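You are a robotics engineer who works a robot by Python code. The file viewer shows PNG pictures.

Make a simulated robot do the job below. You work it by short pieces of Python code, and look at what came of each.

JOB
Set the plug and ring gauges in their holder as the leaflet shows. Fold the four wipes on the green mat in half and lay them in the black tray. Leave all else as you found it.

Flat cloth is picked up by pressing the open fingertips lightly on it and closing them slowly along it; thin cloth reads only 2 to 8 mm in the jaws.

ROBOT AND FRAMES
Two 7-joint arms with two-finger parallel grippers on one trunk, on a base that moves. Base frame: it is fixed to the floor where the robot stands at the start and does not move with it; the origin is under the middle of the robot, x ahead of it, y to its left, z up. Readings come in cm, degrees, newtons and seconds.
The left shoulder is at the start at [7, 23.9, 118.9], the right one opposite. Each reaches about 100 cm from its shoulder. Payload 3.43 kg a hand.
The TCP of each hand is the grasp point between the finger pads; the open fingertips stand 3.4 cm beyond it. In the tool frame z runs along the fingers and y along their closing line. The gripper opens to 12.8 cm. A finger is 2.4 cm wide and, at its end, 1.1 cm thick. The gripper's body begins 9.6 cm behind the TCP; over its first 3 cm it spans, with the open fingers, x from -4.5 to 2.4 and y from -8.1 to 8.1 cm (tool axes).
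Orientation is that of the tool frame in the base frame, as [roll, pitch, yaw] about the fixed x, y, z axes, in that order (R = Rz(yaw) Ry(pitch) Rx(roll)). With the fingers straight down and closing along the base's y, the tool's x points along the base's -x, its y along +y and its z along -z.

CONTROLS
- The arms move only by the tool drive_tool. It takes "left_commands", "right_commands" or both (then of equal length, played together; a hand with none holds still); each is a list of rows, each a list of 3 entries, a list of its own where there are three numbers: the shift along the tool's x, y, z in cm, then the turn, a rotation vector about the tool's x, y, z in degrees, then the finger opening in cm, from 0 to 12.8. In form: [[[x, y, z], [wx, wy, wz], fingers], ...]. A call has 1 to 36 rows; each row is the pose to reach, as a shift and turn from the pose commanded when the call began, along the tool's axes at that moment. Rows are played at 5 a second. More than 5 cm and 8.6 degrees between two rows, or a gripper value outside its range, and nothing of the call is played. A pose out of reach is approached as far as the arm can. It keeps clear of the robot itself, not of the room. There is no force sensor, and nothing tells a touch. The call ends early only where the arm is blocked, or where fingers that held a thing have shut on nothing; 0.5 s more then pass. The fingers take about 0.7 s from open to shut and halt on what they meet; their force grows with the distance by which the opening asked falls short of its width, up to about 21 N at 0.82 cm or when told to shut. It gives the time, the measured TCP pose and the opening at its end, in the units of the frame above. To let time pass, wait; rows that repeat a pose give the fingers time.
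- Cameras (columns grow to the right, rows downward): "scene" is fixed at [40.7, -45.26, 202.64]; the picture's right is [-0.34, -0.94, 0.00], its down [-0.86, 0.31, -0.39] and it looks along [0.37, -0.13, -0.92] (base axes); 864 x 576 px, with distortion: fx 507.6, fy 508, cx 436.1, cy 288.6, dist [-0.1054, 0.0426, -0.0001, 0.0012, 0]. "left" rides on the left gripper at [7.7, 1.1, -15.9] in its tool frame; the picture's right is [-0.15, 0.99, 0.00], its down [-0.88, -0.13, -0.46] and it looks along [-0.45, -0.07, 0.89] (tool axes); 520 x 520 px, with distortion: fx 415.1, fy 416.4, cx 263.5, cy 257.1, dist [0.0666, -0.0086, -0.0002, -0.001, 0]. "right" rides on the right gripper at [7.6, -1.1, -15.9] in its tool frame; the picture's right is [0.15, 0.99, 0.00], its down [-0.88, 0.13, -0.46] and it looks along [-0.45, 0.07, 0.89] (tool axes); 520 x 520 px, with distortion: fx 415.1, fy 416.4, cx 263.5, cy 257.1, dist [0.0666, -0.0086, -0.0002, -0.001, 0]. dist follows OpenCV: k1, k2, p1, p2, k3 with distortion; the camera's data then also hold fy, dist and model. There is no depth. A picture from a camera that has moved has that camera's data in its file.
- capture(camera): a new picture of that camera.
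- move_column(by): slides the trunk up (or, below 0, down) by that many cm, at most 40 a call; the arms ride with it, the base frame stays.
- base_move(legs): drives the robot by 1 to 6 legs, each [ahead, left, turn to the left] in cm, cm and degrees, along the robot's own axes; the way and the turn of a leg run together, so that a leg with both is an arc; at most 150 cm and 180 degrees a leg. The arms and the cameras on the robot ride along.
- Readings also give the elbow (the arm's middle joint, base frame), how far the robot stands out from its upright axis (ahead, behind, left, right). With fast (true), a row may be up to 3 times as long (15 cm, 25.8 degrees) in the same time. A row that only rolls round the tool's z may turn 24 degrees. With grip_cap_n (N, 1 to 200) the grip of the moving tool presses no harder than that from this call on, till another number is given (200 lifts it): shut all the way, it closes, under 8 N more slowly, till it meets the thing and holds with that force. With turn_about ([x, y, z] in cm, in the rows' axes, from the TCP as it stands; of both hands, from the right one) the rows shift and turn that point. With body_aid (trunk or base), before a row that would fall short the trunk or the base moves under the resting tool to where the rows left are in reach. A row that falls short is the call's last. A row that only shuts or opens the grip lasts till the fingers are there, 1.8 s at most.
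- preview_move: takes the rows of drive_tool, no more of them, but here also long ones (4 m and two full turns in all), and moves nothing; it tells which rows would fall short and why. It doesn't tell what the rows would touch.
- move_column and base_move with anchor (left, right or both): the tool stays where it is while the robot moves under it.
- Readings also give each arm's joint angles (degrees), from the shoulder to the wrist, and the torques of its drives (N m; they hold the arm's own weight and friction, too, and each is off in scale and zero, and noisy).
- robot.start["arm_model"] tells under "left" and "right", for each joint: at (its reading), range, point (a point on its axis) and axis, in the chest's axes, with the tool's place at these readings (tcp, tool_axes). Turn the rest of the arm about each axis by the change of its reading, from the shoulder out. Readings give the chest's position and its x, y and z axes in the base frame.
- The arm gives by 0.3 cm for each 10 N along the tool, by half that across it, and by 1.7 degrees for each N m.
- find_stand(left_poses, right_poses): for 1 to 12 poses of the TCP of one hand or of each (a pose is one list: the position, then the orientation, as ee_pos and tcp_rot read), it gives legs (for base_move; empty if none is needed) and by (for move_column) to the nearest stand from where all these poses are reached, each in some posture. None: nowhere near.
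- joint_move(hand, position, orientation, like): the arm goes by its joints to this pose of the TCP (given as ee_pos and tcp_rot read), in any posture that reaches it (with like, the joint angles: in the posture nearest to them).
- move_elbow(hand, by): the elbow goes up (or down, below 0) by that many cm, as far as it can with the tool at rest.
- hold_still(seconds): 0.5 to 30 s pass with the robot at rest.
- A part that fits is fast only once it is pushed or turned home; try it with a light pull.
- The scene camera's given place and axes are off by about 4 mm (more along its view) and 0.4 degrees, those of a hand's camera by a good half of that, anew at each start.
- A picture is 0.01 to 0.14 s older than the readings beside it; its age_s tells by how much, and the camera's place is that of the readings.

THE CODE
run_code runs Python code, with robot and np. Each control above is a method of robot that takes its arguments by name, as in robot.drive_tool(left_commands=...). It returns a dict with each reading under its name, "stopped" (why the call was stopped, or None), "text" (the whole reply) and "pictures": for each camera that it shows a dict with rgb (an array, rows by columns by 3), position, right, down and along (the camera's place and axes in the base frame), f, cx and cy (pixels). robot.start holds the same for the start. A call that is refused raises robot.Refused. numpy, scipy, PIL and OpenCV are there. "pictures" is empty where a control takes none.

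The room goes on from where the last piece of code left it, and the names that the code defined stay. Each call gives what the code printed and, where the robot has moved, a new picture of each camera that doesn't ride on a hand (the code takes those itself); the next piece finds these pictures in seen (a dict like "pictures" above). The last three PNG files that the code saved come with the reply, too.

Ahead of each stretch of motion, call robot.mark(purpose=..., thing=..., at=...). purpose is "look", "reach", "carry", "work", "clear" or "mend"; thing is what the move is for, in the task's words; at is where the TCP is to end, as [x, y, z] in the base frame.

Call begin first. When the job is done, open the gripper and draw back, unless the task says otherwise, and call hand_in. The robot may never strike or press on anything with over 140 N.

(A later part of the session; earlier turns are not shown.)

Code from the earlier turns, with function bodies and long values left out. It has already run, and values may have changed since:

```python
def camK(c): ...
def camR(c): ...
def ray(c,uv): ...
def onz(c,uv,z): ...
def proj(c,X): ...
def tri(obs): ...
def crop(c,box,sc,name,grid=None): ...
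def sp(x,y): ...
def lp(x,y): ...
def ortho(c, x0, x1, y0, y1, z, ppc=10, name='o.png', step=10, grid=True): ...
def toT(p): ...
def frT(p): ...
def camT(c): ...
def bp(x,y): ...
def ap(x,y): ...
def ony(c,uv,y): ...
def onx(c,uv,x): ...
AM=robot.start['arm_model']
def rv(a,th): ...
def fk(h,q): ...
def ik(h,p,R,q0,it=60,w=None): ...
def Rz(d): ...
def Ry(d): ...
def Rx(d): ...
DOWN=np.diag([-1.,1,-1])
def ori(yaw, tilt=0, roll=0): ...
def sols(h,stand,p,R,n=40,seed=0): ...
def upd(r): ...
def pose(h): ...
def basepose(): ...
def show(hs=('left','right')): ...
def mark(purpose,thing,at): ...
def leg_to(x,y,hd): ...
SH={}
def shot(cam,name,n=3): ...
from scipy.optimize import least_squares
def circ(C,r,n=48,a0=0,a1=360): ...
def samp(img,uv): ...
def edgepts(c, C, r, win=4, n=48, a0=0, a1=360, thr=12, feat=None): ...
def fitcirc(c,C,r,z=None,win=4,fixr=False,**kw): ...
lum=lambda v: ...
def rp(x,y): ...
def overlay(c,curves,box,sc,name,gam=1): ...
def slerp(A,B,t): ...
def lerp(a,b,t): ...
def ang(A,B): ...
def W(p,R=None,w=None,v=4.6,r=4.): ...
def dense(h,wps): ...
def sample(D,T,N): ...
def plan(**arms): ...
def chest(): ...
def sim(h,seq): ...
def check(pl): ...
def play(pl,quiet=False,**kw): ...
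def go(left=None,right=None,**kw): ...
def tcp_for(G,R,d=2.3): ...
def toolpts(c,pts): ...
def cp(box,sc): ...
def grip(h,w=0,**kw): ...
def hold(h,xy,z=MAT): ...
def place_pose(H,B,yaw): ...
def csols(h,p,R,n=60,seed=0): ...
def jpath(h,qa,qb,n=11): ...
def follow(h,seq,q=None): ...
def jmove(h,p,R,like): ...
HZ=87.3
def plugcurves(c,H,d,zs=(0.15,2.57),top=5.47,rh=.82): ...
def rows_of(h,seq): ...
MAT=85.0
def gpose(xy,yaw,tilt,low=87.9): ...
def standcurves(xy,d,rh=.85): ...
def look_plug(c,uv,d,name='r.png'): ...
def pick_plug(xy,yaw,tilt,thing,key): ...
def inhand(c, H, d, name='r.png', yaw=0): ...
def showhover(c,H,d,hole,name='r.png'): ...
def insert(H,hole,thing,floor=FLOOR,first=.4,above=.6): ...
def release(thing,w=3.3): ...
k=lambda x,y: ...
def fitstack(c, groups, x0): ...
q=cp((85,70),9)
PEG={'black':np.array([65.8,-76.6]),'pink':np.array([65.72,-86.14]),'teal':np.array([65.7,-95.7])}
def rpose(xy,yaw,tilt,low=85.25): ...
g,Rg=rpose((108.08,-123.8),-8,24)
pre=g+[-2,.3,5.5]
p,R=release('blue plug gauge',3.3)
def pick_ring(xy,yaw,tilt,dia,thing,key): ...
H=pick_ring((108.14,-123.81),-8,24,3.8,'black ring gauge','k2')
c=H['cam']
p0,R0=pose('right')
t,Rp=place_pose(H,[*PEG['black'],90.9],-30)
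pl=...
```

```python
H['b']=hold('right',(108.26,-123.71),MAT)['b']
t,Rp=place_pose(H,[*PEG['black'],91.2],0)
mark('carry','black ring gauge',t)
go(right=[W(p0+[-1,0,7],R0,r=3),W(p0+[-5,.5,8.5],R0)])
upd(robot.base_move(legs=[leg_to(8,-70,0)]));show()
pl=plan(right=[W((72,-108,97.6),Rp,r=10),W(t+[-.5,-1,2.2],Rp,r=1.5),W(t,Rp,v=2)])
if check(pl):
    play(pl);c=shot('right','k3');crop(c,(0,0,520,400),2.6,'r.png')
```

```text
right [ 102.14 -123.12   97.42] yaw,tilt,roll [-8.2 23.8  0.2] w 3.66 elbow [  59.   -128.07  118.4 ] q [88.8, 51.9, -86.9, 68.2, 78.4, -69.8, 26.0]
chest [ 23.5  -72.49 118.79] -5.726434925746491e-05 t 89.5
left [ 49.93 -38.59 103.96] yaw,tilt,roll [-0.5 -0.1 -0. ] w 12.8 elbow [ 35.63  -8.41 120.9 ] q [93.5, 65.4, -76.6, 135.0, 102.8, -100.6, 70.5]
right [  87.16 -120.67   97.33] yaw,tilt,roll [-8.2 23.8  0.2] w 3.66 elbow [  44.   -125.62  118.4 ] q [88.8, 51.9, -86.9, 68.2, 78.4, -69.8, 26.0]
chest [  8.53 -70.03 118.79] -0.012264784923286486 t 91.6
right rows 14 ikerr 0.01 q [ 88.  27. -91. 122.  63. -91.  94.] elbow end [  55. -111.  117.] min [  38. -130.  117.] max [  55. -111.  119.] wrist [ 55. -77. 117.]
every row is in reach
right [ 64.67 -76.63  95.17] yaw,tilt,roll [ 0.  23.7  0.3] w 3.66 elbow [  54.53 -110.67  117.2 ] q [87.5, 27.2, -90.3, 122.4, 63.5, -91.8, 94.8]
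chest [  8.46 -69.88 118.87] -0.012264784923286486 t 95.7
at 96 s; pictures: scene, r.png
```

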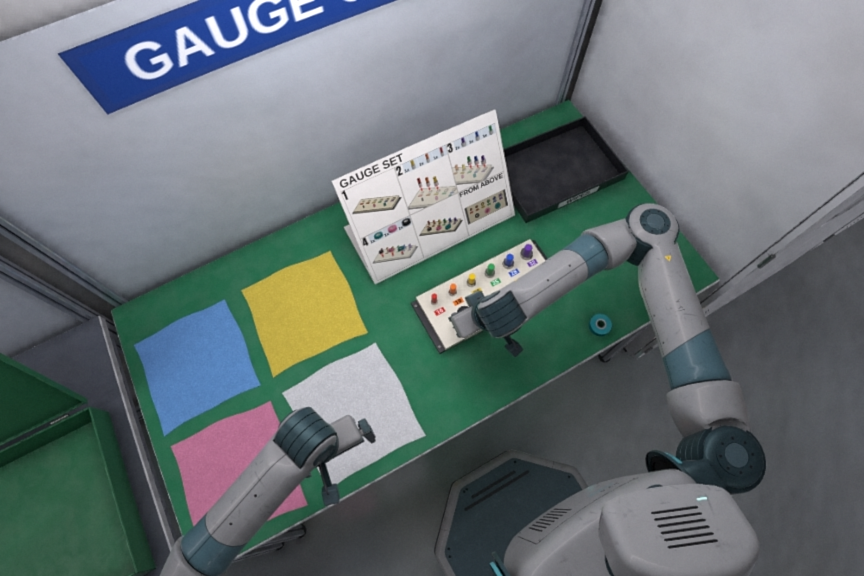

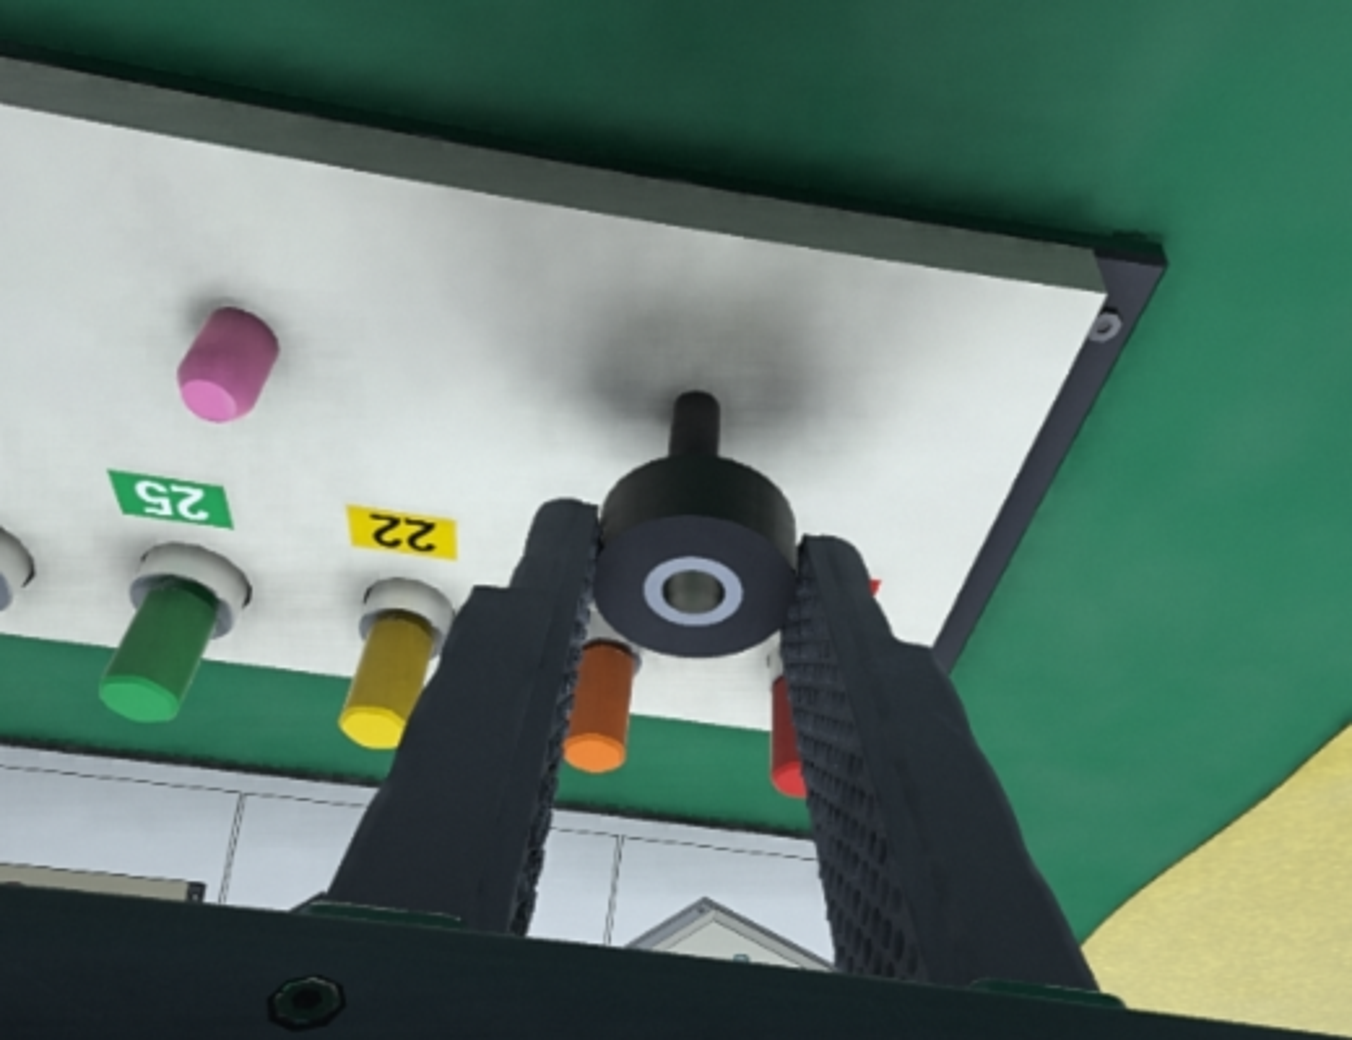

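```python
def ringhover(c,H,peg,rp,ro,rs,hr,name='r.png'):
    v=dict(H['cam']);v['rgb']=c['rgb'];B0=v['tcp']+v['R']@H['b']
    a=np.degrees(np.arctan2(*(v['position']-B0)[1::-1]))
    fb=fitcirc(v,B0,ro,a0=a-60,a1=a+60,win=3,fixr=True,thr=5)
    ft=fitcirc(v,B0+[0,0,hr],rs,win=3,thr=4);print('bottom',fb,'\ntop',ft,'was',B0)
    a=np.degrees(np.arctan2(*(c['position'][:2]-peg)[::-1]))
    fp=fitcirc(c,(*peg,HZ),rp,a0=a-85,a1=a+85,win=4,fixr=True,feat=lum);print('peg',fp)
    A=c['R']@H['R'].T;B=c['tcp']+c['R']@H['b'];print('ring',B)
    overlay(c,[B+circ((0,0,0),ro)@A.T,B+circ((0,0,hr),ro)@A.T,B+circ((0,0,hr),rs)@A.T,circ(fp[0],rp,24)],(200,130,340,280),7,name,.7)
    return fb,ft,fp,v
c=SH['k3'];fb,ft,fp,v=ringhover(c,H,PEG['black'],.5,1.9,.914,1.6)
print('pink peg',fitcirc(c,(*PEG['pink'],89.47),.5,win=3),fitcirc(c,(*PEG['pink'],87.3),.69,win=3,a0=70,a1=230,feat=lum,fixr=True))
```

```text
bottom (array([ 108.24, -123.71,   85.  ]), 1.9, 41, 0.0036791083875121755) 
top (array([ 108.25, -123.71,   86.6 ]), np.float64(0.9136267192940694), 48, 0.0020939570547265363) was [ 108.26 -123.71   85.  ]
peg (array([ 65.83, -76.7 ,  87.3 ]), 0.5, 48, 0.0043357441429764665)
ring [ 65.72 -76.53  91.25]
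pink peg (array([ 65.75, -86.26,  89.47]), np.float64(0.5006536459210346), 41, 0.004426429978397373) (array([ 65.76, -86.26,  87.3 ]), 0.69, 48, 0.010468931404972348)
at 96 s; pictures: r.png
```

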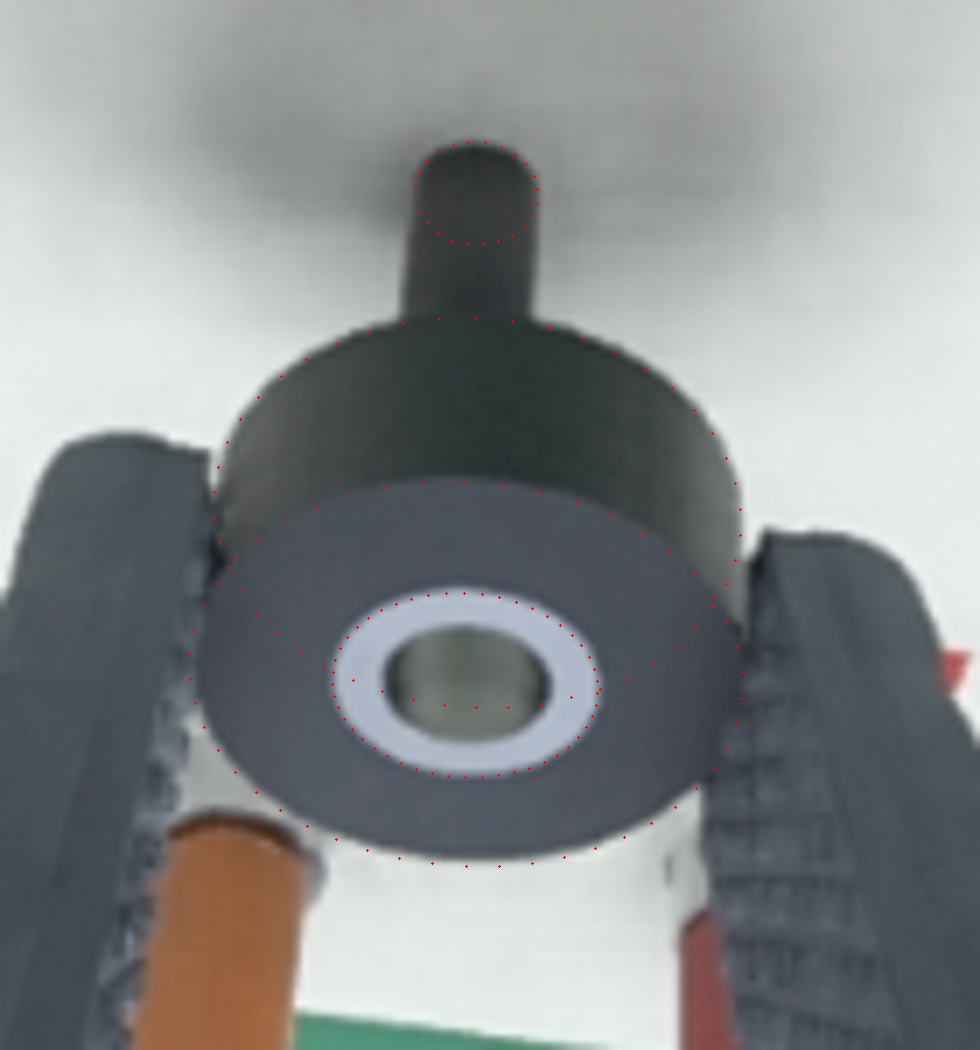

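```python
def ring_on(H,peg,thing):
    return insert(H,[peg[0],peg[1],89.45],thing,floor=87.35,first=.8,above=.5)
H['b']=v['R'].T@(np.array([108.25,-123.71,85])-v['tcp'])
ok=ring_on(H,fp[0],'black ring gauge');print(ok)
c=shot('right','k4');crop(c,(170,120,370,300),5,'r.png');
```

```text
end [ 65.83 -76.74  88.71] lag 0.05833440199992879 [25.64, -0.1, 9.14, 0.77, -0.48, 0.05, 0.1]
end [ 65.82 -76.74  87.39] [22.85, -0.34, 7.45, 0.59, 0.22, 0.04, 0.0]
True
at 98 s; pictures: scene, r.png
```

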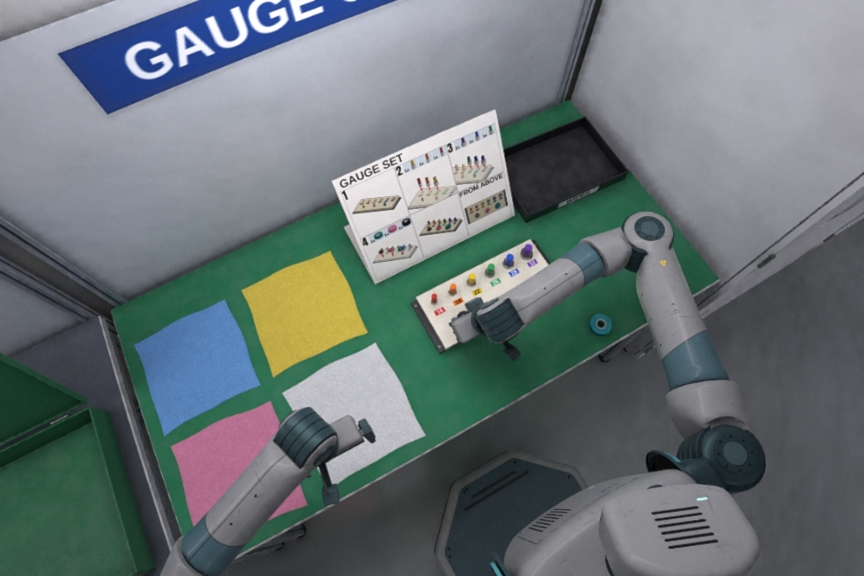

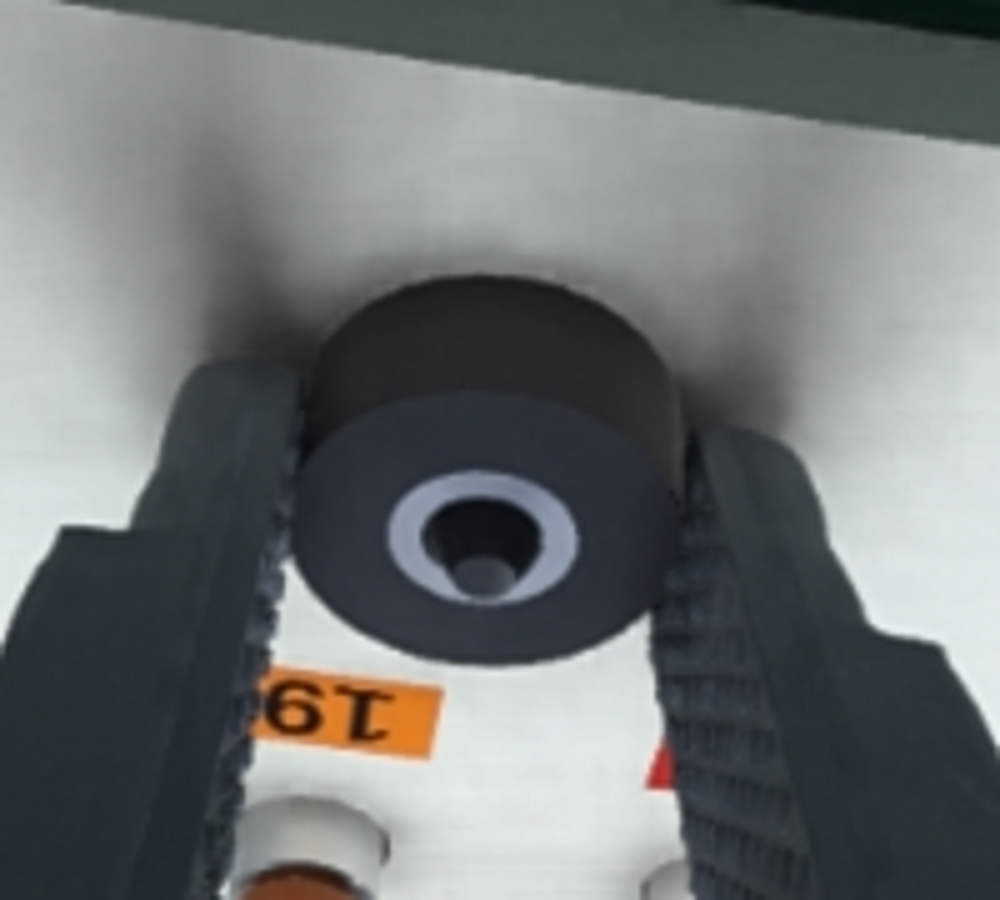

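```python
p,R=release('black ring gauge',5.2)
g,Rg=rpose((58.15,-131.0),-15,12);pre=g+[-1,.5,5]
pl=plan(right=[W(p+[-1,0,5.5],R,r=3),W(pre,Rg,6.8)])
if check(pl):
    mark('reach','pink ring gauge',pre);play(pl)
    c=shot('right','n1');crop(c,(0,0,520,400),2.6,'r.png')
    f=fitcirc(c,(58.15,-131,86.6),2.27,feat=lambda v:-v[:,0],win=6);print(f,fitcirc(c,f[0],1.1,win=4,feat=lambda v:v[:,0]-v[:,1]))
```

```text
right width 5.15
right rows 15 ikerr 0.01 q [ 86.  89. -89. 107.  82. -77.  34.] elbow end [  19. -136.  119.] min [  19. -136.  115.] max [  54. -111.  119.] wrist [  52. -129.  117.]
every row is in reach
right [  56.62 -130.46   93.72] yaw,tilt,roll [-15.   11.9   0.1] w 6.87 elbow [  18.67 -136.73  118.4 ] q [83.1, 89.4, -85.6, 108.0, 82.5, -77.6, 34.4]
chest [  8.32 -70.08 118.56] -0.012264784923286486 t 102.7
(array([  58.14, -131.  ,   86.6 ]), np.float64(2.266492624319936), 46, 0.0033770594992685865) (array([  58.13, -131.  ,   86.6 ]), np.float64(1.0987878733942313), 48, 0.001627340746787942)
at 103 s; pictures: scene, r.png
```

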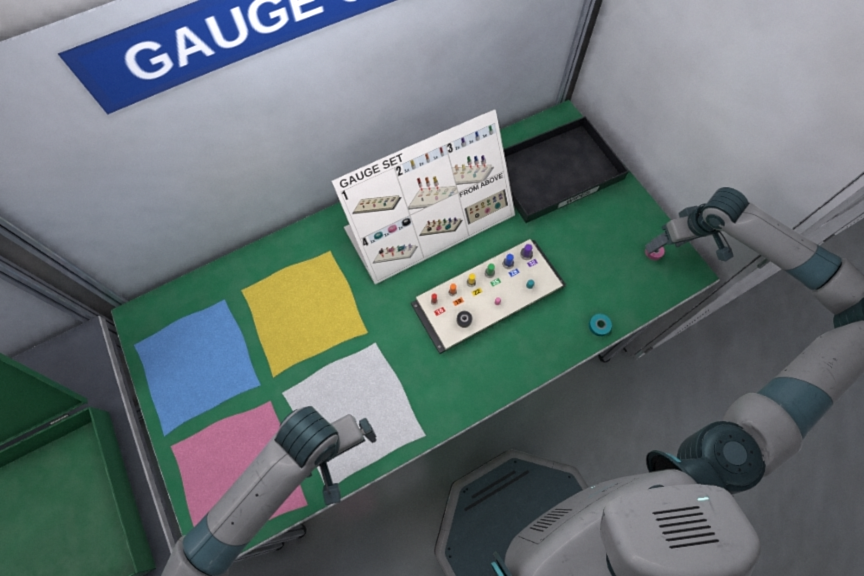

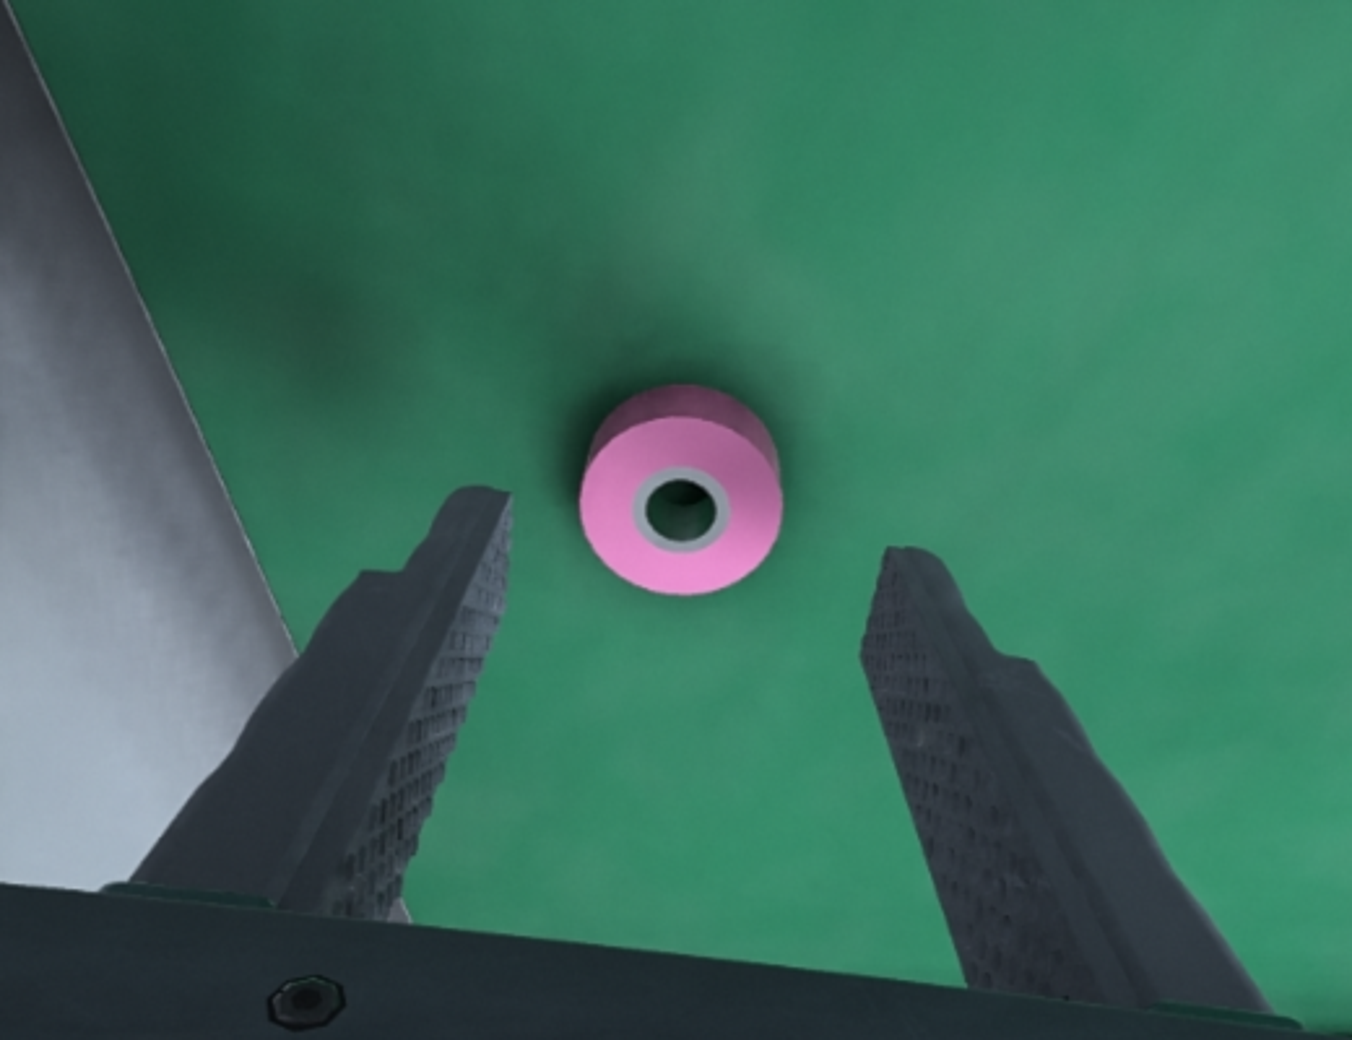

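```python
H=pick_ring((58.14,-131.0),-15,12,4.54,'pink ring gauge','n2')
c=H['cam'];f=fitcirc(c,(58.14,-131,86.6),1.1,win=4,feat=lambda v:v[:,0]-v[:,1]);print(f);H['b']=hold('right',f[0][:2],MAT)['b']
p0,R0=pose('right');PEG['pink']=np.array([65.75,-86.2])
t,Rp=place_pose(H,[*PEG['pink'],92.0],0)
pl=plan(right=[W(p0+[0,1,8.3],R0,r=4),W(t+[-.5,-2,1.3],Rp,r=1.5),W(t,Rp,v=2)])
if check(pl):
    mark('carry','pink ring gauge',t);play(pl);c=shot('right','n3')
    fb,ft,fp,v=ringhover(c,H,PEG['pink'],.69,2.27,1.1,1.6)
    print('teal peg',fitcirc(c,(*PEG['teal'],89.46),.69,win=4))
```

```text
right [  57.55 -130.96   88.83] yaw,tilt,roll [-15.   12.    0.1] w 6.17 elbow [  19.9  -136.62  117.7 ] q [78.4, 87.7, -88.2, 105.2, 80.1, -70.5, 34.4]
chest [  8.33 -70.08 118.56] -0.012264784923286486 t 104.0
right width 4.32
right [  57.56 -130.98   88.84] yaw,tilt,roll [-15.   11.9   0.1] w 4.32 elbow [  19.9  -136.62  117.7 ] q [78.4, 87.7, -88.1, 105.0, 80.2, -70.6, 34.3]
chest [  8.31 -70.07 118.56] -0.012264784923286486 t 105.0
(array([  58.14, -131.04,   86.6 ]), np.float64(1.10744450899889), 48, 0.0011122267770192762)
right rows 14 ikerr 0.01 q [ 86.  39. -84. 117.  77. -91.  77.] elbow end [  50. -118.  117.] min [  20. -136.  117.] max [  50. -118.  119.] wrist [ 60. -86. 119.]
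every row is in reach
right [ 65.16 -86.3   95.76] yaw,tilt,roll [ 0.1 12.1 -0.1] w 4.33 elbow [  50.14 -118.69  118.1 ] q [88.6, 39.6, -87.8, 118.5, 77.6, -89.3, 78.7]
chest [  8.45 -69.93 118.77] -0.006604130047263949 t 109.0
bottom (array([  58.16, -131.05,   85.  ]), 2.27, 39, 0.005914957863018433) 
top (array([  58.15, -131.05,   86.6 ]), np.float64(1.10706863387387), 48, 0.0032245967063858627) was [  58.14 -131.04   85.  ]
peg (array([ 65.74, -86.21,  87.3 ]), 0.69, 26, 0.002152098032179417)
ring [ 65.76 -86.22  91.92]
teal peg (array([ 65.71, -95.76,  89.46]), np.float64(0.70065405012176), 40, 0.005957723035258211)
at 109 s; pictures: scene, r.png
```

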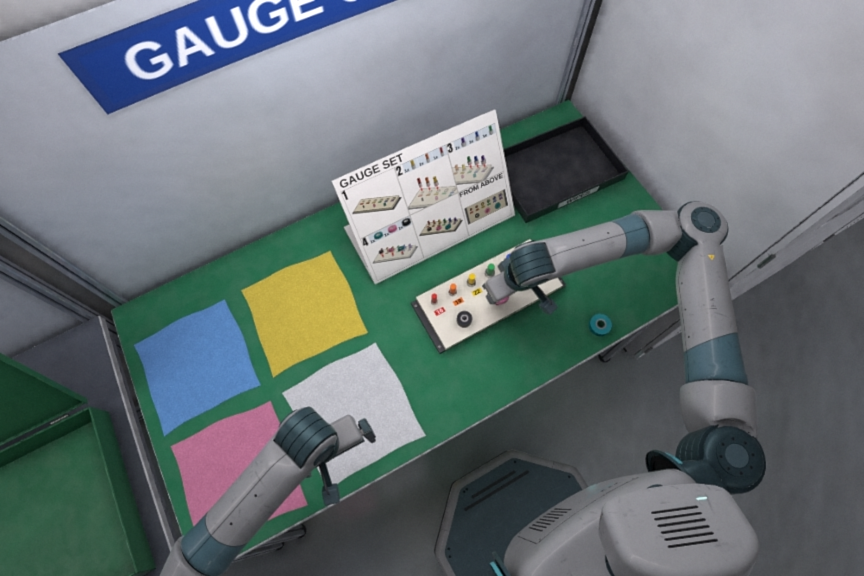

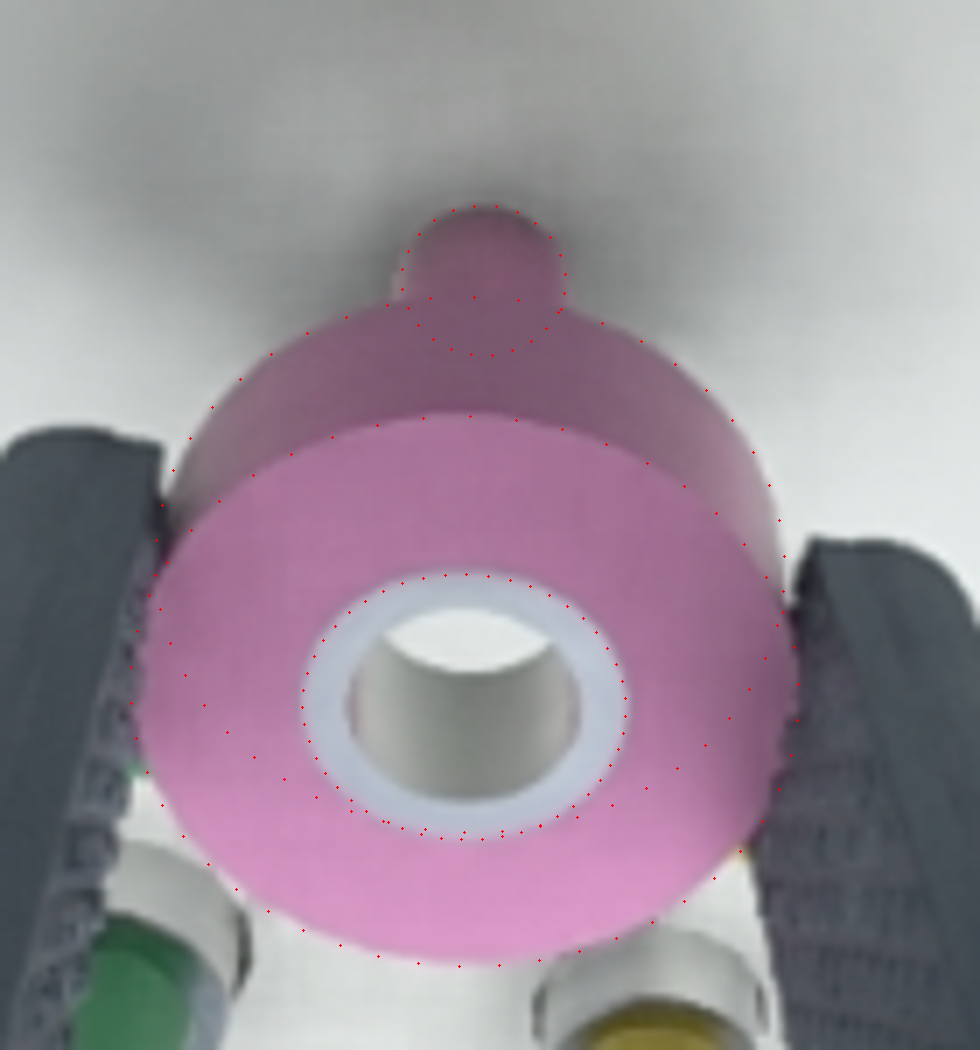

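```python
ok=ring_on(H,fp[0],'pink ring gauge');print(ok)
if ok:
    c=shot('right','n4',1);crop(c,(170,120,370,300),3,'l.png')
    p,R=release('pink ring gauge',5.9)
    g,Rg=rpose((48.6,-105.75),0,3);pre=g+[0,0,5]
    pl=plan(right=[W(p+[-.7,0,5.5],R,r=3),W(pre,Rg,7.6)])
    if check(pl):
        mark('reach','teal ring gauge',pre);play(pl)
        c=shot('right','t1');crop(c,(0,0,520,400),2.6,'r.png')
        f=fitcirc(c,(48.6,-105.75,86.6),2.65,feat=lambda v:-v[:,2],win=8);print(f,fitcirc(c,f[0],1.3,win=4,feat=lambda v:-v[:,0]))
```

```text
end [ 65.73 -86.23  88.63] lag -0.018243713093895053 [24.81, 0.83, 9.49, 0.26, -0.26, 0.14, 0.14]
end [ 65.75 -86.24  87.4 ] [22.46, -0.67, 7.58, 0.59, 0.43, 0.16, 0.0]
True
right width 5.93
right rows 9 ikerr 0.02 q [ 87.  75. -89. 138.  85. -87.  63.] elbow end [  29. -134.  118.] min [  29. -134.  116.] max [  50. -119.  119.] wrist [  47. -106.  117.]
every row is in reach
right [  48.5  -105.78   93.71] yaw,tilt,roll [-0.2  3.   0.2] w 7.63 elbow [  29.04 -134.51  117.8 ] q [86.2, 75.2, -88.1, 138.9, 85.2, -88.0, 63.9]
chest [  8.34 -70.02 118.6 ] -0.012264784923286486 t 115.5
(array([  48.72, -105.73,   86.6 ]), np.float64(2.660894500028446), 48, 0.0033800825407899193) (array([  48.72, -105.72,   86.6 ]), np.float64(1.3126583129192517), 48, 0.002914255360803586)
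at 115 s; pictures: scene, l.png, r.png
```

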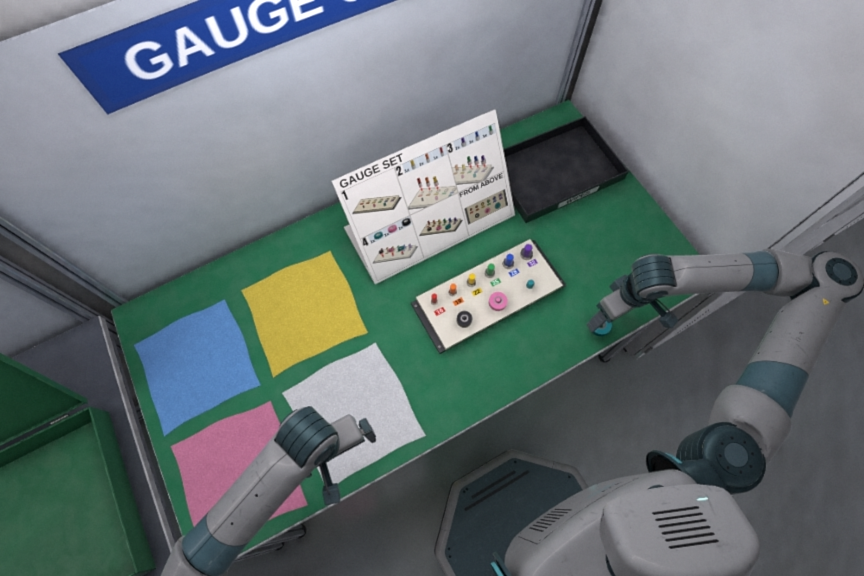

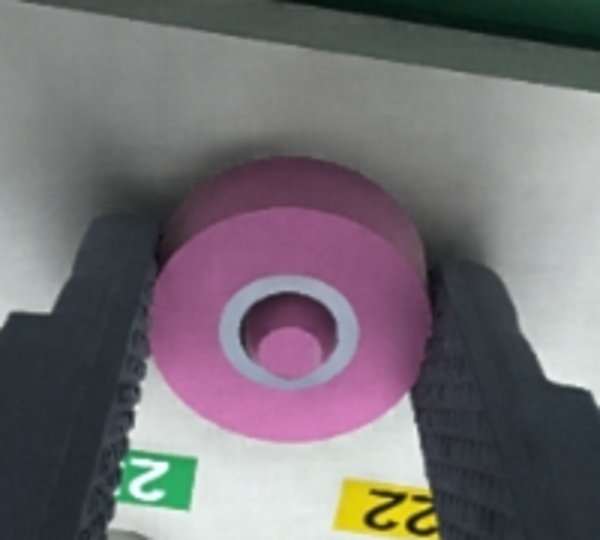

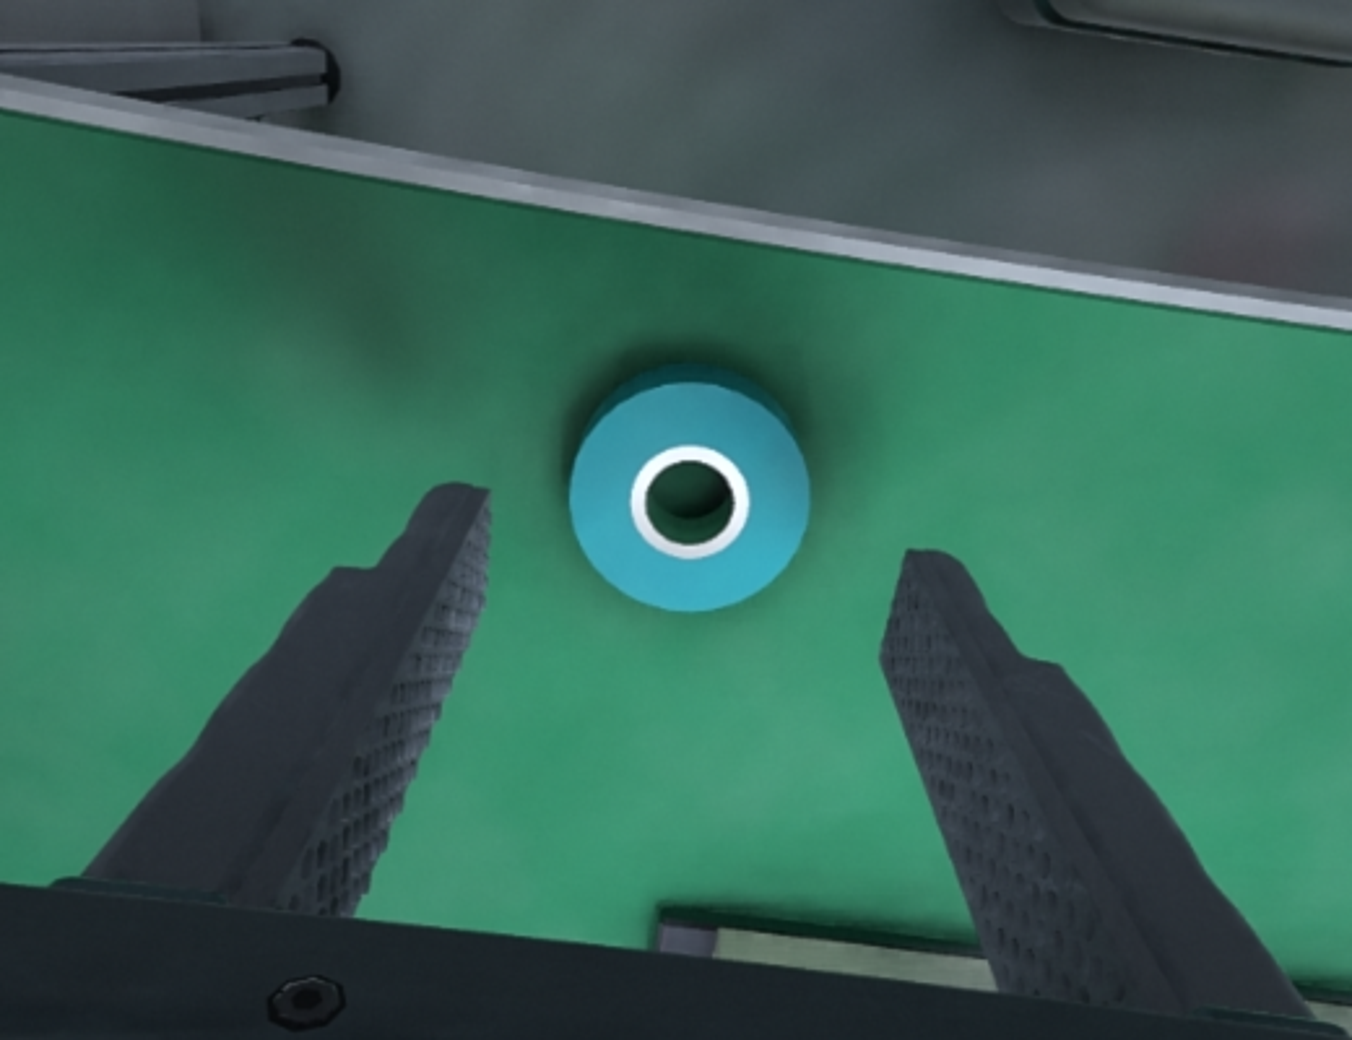

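```python
print('cabinet foot',onz(SH['t1'],k(200,25),0),'leg',onz(SH['t1'],k(320,75),0))
H=pick_ring((48.72,-105.73),0,3,5.32,'teal ring gauge','t2')
c=H['cam'];f=fitcirc(c,(48.72,-105.73,86.6),1.31,win=4);print(f);H['b']=hold('right',f[0][:2],MAT)['b']
p0,R0=pose('right');PEG['teal']=np.array([65.71,-95.76])
t,Rp=place_pose(H,[*PEG['teal'],91.2],0)
pl=plan(right=[W(p0+[1,0,7.5],R0,r=4),W(t+[-.7,-.4,1.3],Rp,r=1.3),W(t,Rp,v=2)])
if check(pl):
    mark('carry','teal ring gauge',t);play(pl);c=shot('right','t3')
    v=dict(H['cam']);v['rgb']=c['rgb'];print('in hand',fitcirc(v,f[0],1.31,win=4))
    print('pink tip',fitcirc(c,(65.74,-86.21,89.47),.5,win=3,thr=4),'pink ring',fitcirc(c,(65.74,-86.21,88.9),1.1,win=3,feat=lambda v:v[:,0]-v[:,1]))
    print('ring',c['tcp']+c['R']@H['b'])
    overlay(c,[circ((65.74,-86.21,89.47),.5,20),circ((*PEG['teal'],89.46),.69,20),circ((*PEG['teal'],87.3),.91,20)],(120,100,520,330),3.4,'r.png')
```

```text
cabinet foot [  46.14 -148.15    0.  ] leg [  48.16 -138.37    0.  ]
right [  48.54 -105.88   88.67] yaw,tilt,roll [ 0.3  2.7 -0.3] w 6.94 elbow [  29.48 -134.28  116.5 ] q [81.2, 74.4, -93.0, 137.6, 77.2, -83.0, 63.8]
chest [  8.34 -70.01 118.83] -0.012264784923286486 t 116.8
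right width 5.19
right [  48.55 -105.83   88.72] yaw,tilt,roll [ 0.3  2.7 -0.3] w 5.19 elbow [  29.58 -134.29  116.4 ] q [81.2, 74.2, -92.9, 137.7, 77.2, -83.2, 64.0]
chest [  8.34 -70.02 118.83] -0.012264784923286486 t 117.9
(array([  48.7 , -105.75,   86.6 ]), np.float64(1.3118074566275133), 48, 0.002469207605467094)
right rows 8 ikerr 0.01 q [ 88.  49. -89. 110.  87. -90.  62.] elbow end [  46. -124.  118.] min [  30. -134.  117.] max [  46. -124.  119.] wrist [ 64. -96. 118.]
every row is in reach
right [ 65.55 -95.88  95.04] yaw,tilt,roll [ 0.   3.  -0.2] w 5.19 elbow [  45.53 -124.24  118.3 ] q [88.8, 49.1, -88.4, 111.8, 86.6, -89.7, 62.7]
chest [  8.44 -69.99 118.81] -0.012264784923286486 t 120.0
in hand (array([  48.7 , -105.75,   86.6 ]), np.float64(1.31073480084778), 48, 0.0025355196535487012)
pink tip (array([ 65.78, -86.13,  89.47]), np.float64(0.5079419058993727), 43, 0.005160432045717367) pink ring (array([ 65.78, -86.13,  88.9 ]), np.float64(1.104170295764018), 48, 0.0022816640411342792)
ring [ 65.72 -95.79  91.32]
at 120 s; pictures: scene, r.png
```

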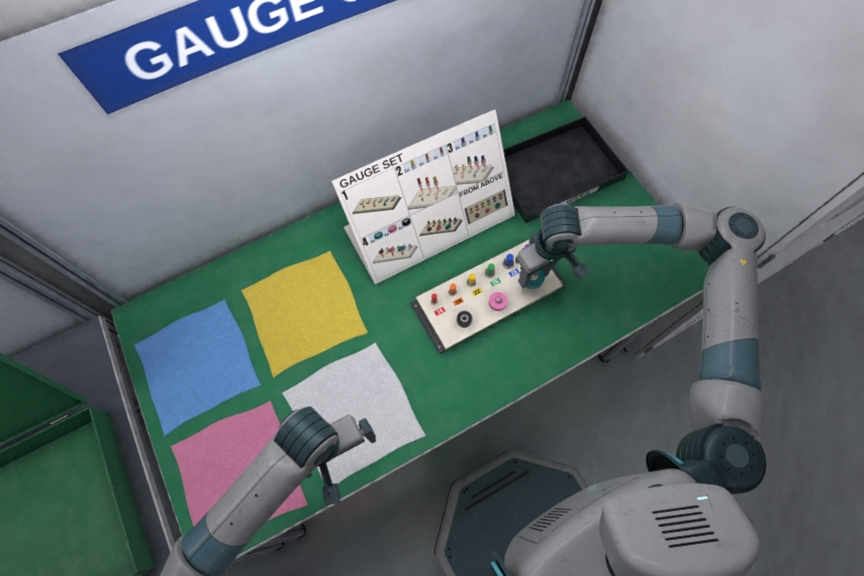

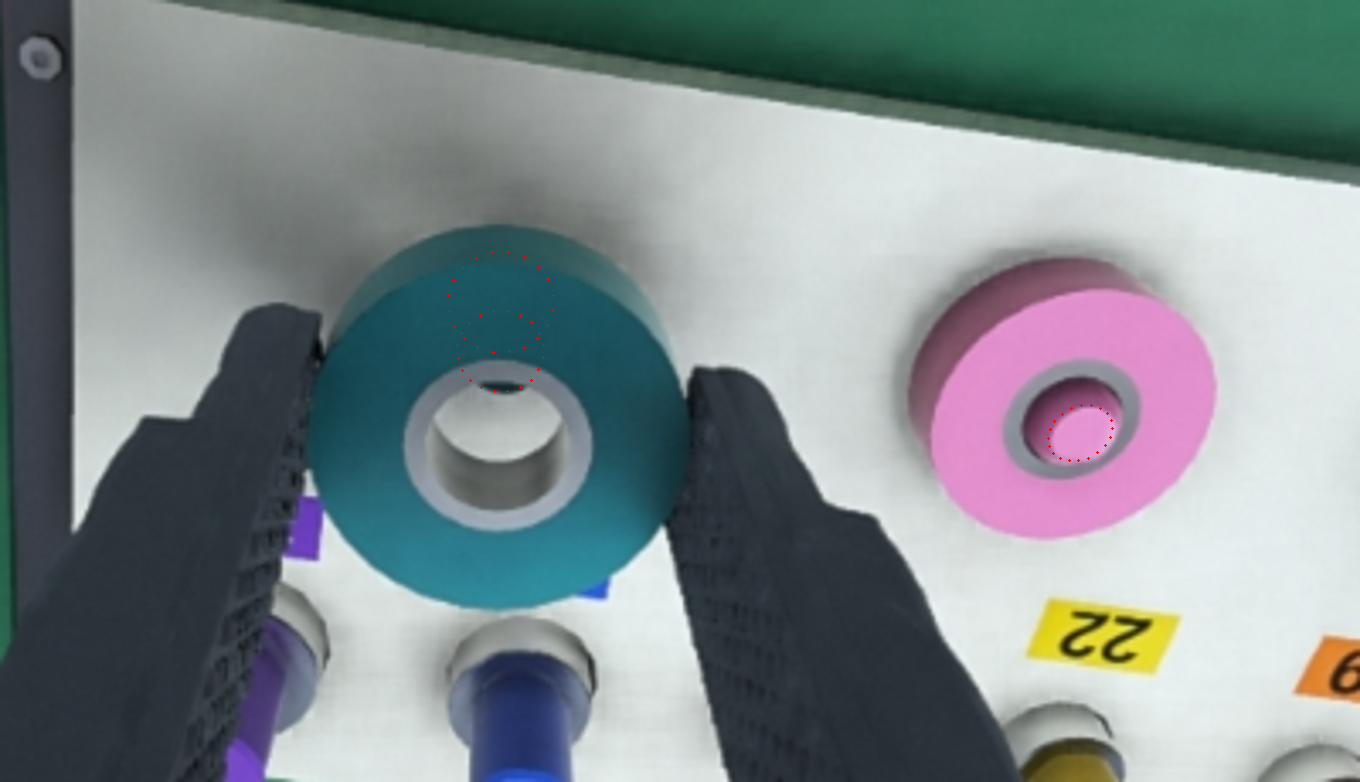

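```python
ok=ring_on(H,(65.75,-95.68),'teal ring gauge');print(ok)
c=shot('right','t4',1);crop(c,(0,0,520,400),2,'r.png')
c=shot('left','l3',2);crop(c,(0,0,520,400),2,'l.png');
```

```text
end [ 65.78 -95.72  88.56] lag -0.08901665499512035 [24.43, 1.17, 10.31, 0.22, 0.02, 0.17, -0.03]
end [ 65.77 -95.72  87.4 ] [22.61, 0.55, 8.91, 0.25, 0.19, 0.04, 0.12]
True
at 122 s; pictures: scene, r.png, l.png
```

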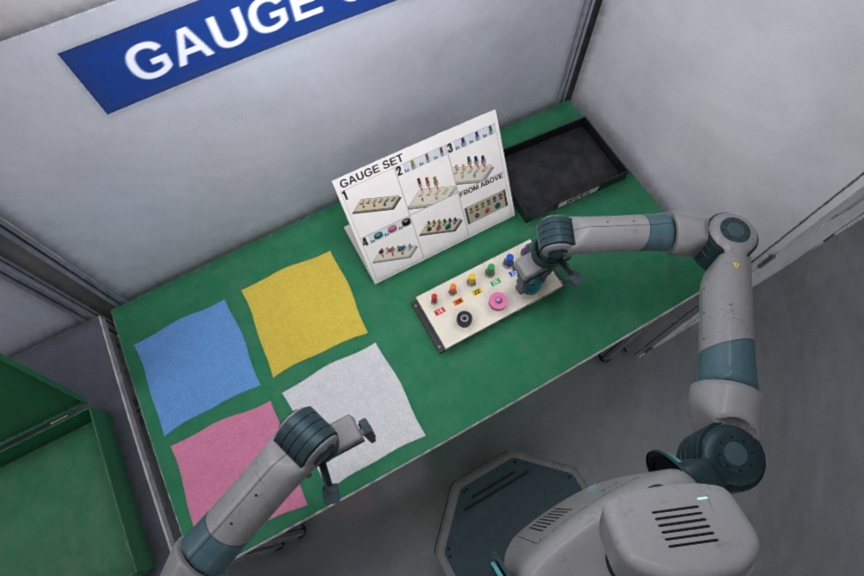

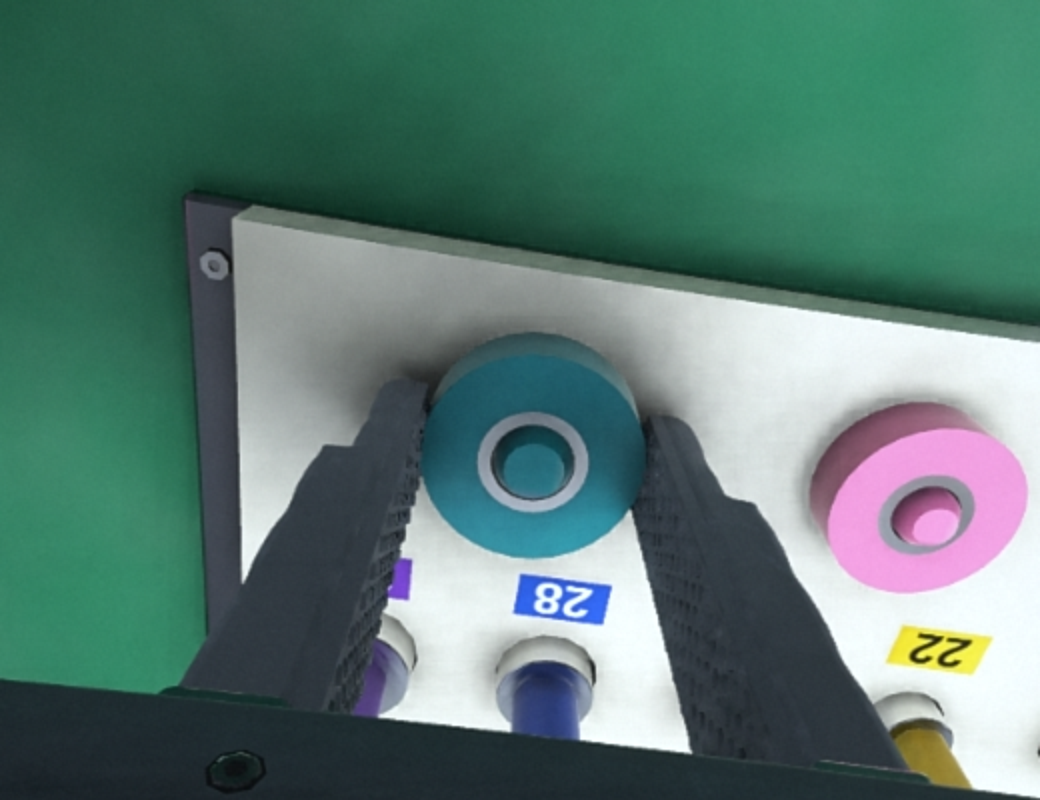

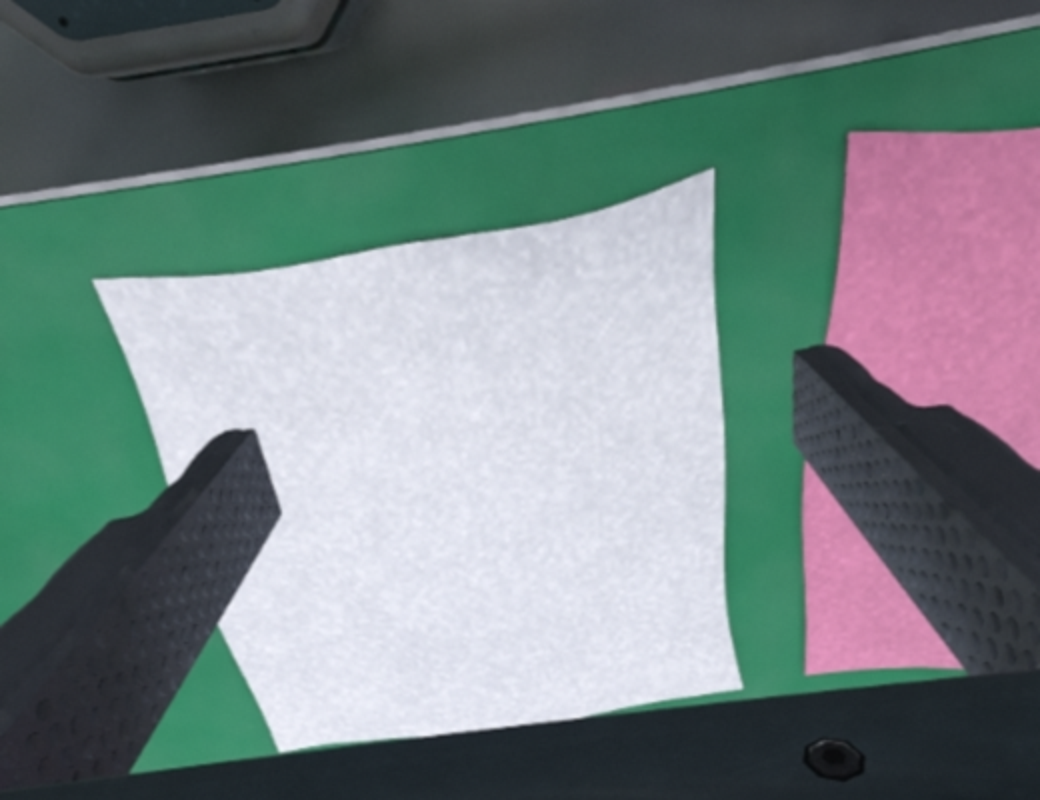

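```python
def two(C,phi=0,lean=0,s=9.0):
    out={};A=Rz(phi)
    for h,sg in(('left',1),('right',-1)):
        R=A@Ry(-lean)@Rz(-90*sg)@DOWN;tip=np.array(C,float)+A@[0,sg*s,0];out[h]=(tip-3.4*R[:,2],R)
    return out
def ik_sw(h,p,R,stand,q0,):
    bx,by,bh,cz=stand;Rb=Rz(bh);c=np.array([bx,by,cz])+Rb@[.4,0,0]
    q,e=ik(h,Rb.T@(p-c),Rb.T@R,q0,it=40);pts=fk(h,q)[2]@Rb.T+c
    return q,e,pts
def cabdist(P):  # distance to the cabinet block
    return np.hypot(np.maximum(40.5-P[...,0],0),np.maximum(P[...,1]+147.5,0))
def armclear(pts):
    t=np.linspace(0,1,8)[:,None];U=pts[1]+t*(pts[3]-pts[1]);F=pts[3]+t*(pts[5]-pts[3])
    return min(cabdist(U).min()-7.5,cabdist(F).min()-7)
Q0={'left':[88,20,-88,100,88,-90,0],'right':[88,40,-88,100,88,-90,0]}
keys=[((76,-118,104),-10,15),((90,-122.7,103),-2.5,30),((101,-123,97),-2.5,35),((90,-122.6,86),-2.5,30)]
res=[]
for bh in(-15,-25,-35,-45):
  for bx in(16,20,24):
    for by in(-80,-86,-92,-98,-104):
        st=(bx,by,bh,119);q=dict(Q0);bad=0;cl=99;mg=99;ext=180
        for C,phi,lean in keys:
            for h,(p,R) in two(C,phi,lean).items():
                q[h],e,pts=ik_sw(h,p,R,st,q[h]);bad=max(bad,e);cl=min(cl,armclear(pts));rg=np.array(AM[h]['range'])
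                mg=min(mg,(q[h]-rg[:,0]).min(),(rg[:,1]-q[h]).min());ext=min(ext,q[h][3])
            if bad>.3:break
        if bad<.3: res.append((round(cl,1),round(mg),round(ext),st,q['left'].round(0),q['right'].round(0)))
for r in sorted(res,key=lambda r:-min(r[0],r[1]/2))[:15]: print(r)
```

```text
(np.float64(0.3), 16, 39, (24, -80, -35, 119), array([  87.,   17., -100.,   88.,   58.,  -87.,   18.]), array([ 79.,  20., -86.,  70.,  71., -59., -70.]))
(np.float64(-0.7), 19, 42, (20, -80, -25, 119), array([  86.,    3., -100.,   70.,   59.,  -81.,    5.]), array([ 79.,  30., -85.,  71.,  70., -58., -68.]))
(np.float64(-1.0), 3, 17, (24, -86, -45, 119), array([ 85.,  39., -99., 108.,  55., -92.,  25.]), array([ 79.,   3., -87.,  63.,  70., -59., -69.]))
(np.float64(-2.4), 15, 24, (20, -86, -35, 119), array([ 86.,  26., -99.,  93.,  56., -86.,  14.]), array([ 80.,  12., -87.,  65.,  69., -59., -66.]))
(np.float64(-2.6), 18, 58, (24, -80, -25, 119), array([  87.,    3., -101.,   77.,   59.,  -84.,   12.]), array([ 78.,  36., -86.,  81.,  68., -59., -63.]))
(np.float64(-3.0), 2, 24, (20, -80, -15, 119), array([  86.,  -12., -101.,   56.,   62.,  -76.,   -3.]), array([ 78.,  46., -86.,  82.,  69., -58., -61.]))
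(np.float64(-3.3), 19, 29, (16, -86, -25, 119), array([ 86.,  12., -99.,  76.,  58., -80.,   3.]), array([ 80.,  22., -87.,  67.,  69., -58., -64.]))
(np.float64(-4.5), 9, 44, (24, -80, -15, 119), array([  86.,  -11., -102.,   65.,   61.,  -79.,    4.]), array([ 78.,  51., -86.,  91.,  66., -58., -57.]))
(np.float64(-4.6), 15, 49, (24, -86, -35, 119), array([  86.,   25., -100.,   99.,   56.,  -89.,   20.]), array([ 79.,  18., -87.,  76.,  66., -60., -60.]))
(np.float64(-5.4), 18, 51, (20, -86, -25, 119), array([ 86.,  12., -99.,  83.,  57., -83.,   9.]), array([ 79.,  28., -87.,  78.,  66., -60., -58.]))
(np.float64(-5.4), 7, 35, (24, -92, -45, 119), array([ 84.,  46., -98., 117.,  53., -94.,  25.]), array([ 80.,   1., -89.,  69.,  66., -60., -59.]))
(np.float64(-5.7), 13, 35, (16, -86, -15, 119), array([ 85.,  -3., -99.,  63.,  60., -76.,  -5.]), array([ 79.,  38., -87.,  79.,  66., -59., -57.]))
(np.float64(-6.4), 15, 37, (20, -92, -35, 119), array([ 85.,  34., -98., 103.,  54., -88.,  15.]), array([ 80.,   9., -89.,  70.,  65., -60., -57.]))
(np.float64(-7.1), 19, 39, (16, -92, -25, 119), array([ 85.,  20., -98.,  87.,  56., -81.,   4.]), array([ 80.,  19., -88.,  71.,  65., -60., -55.]))
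(np.float64(-7.1), 17, 65, (24, -86, -25, 119), array([  86.,   11., -100.,   89.,   57.,  -86.,   15.]), array([ 79.,  33., -87.,  87.,  63., -61., -53.]))
at 122 s; pictures: none, as the robot has not moved
```

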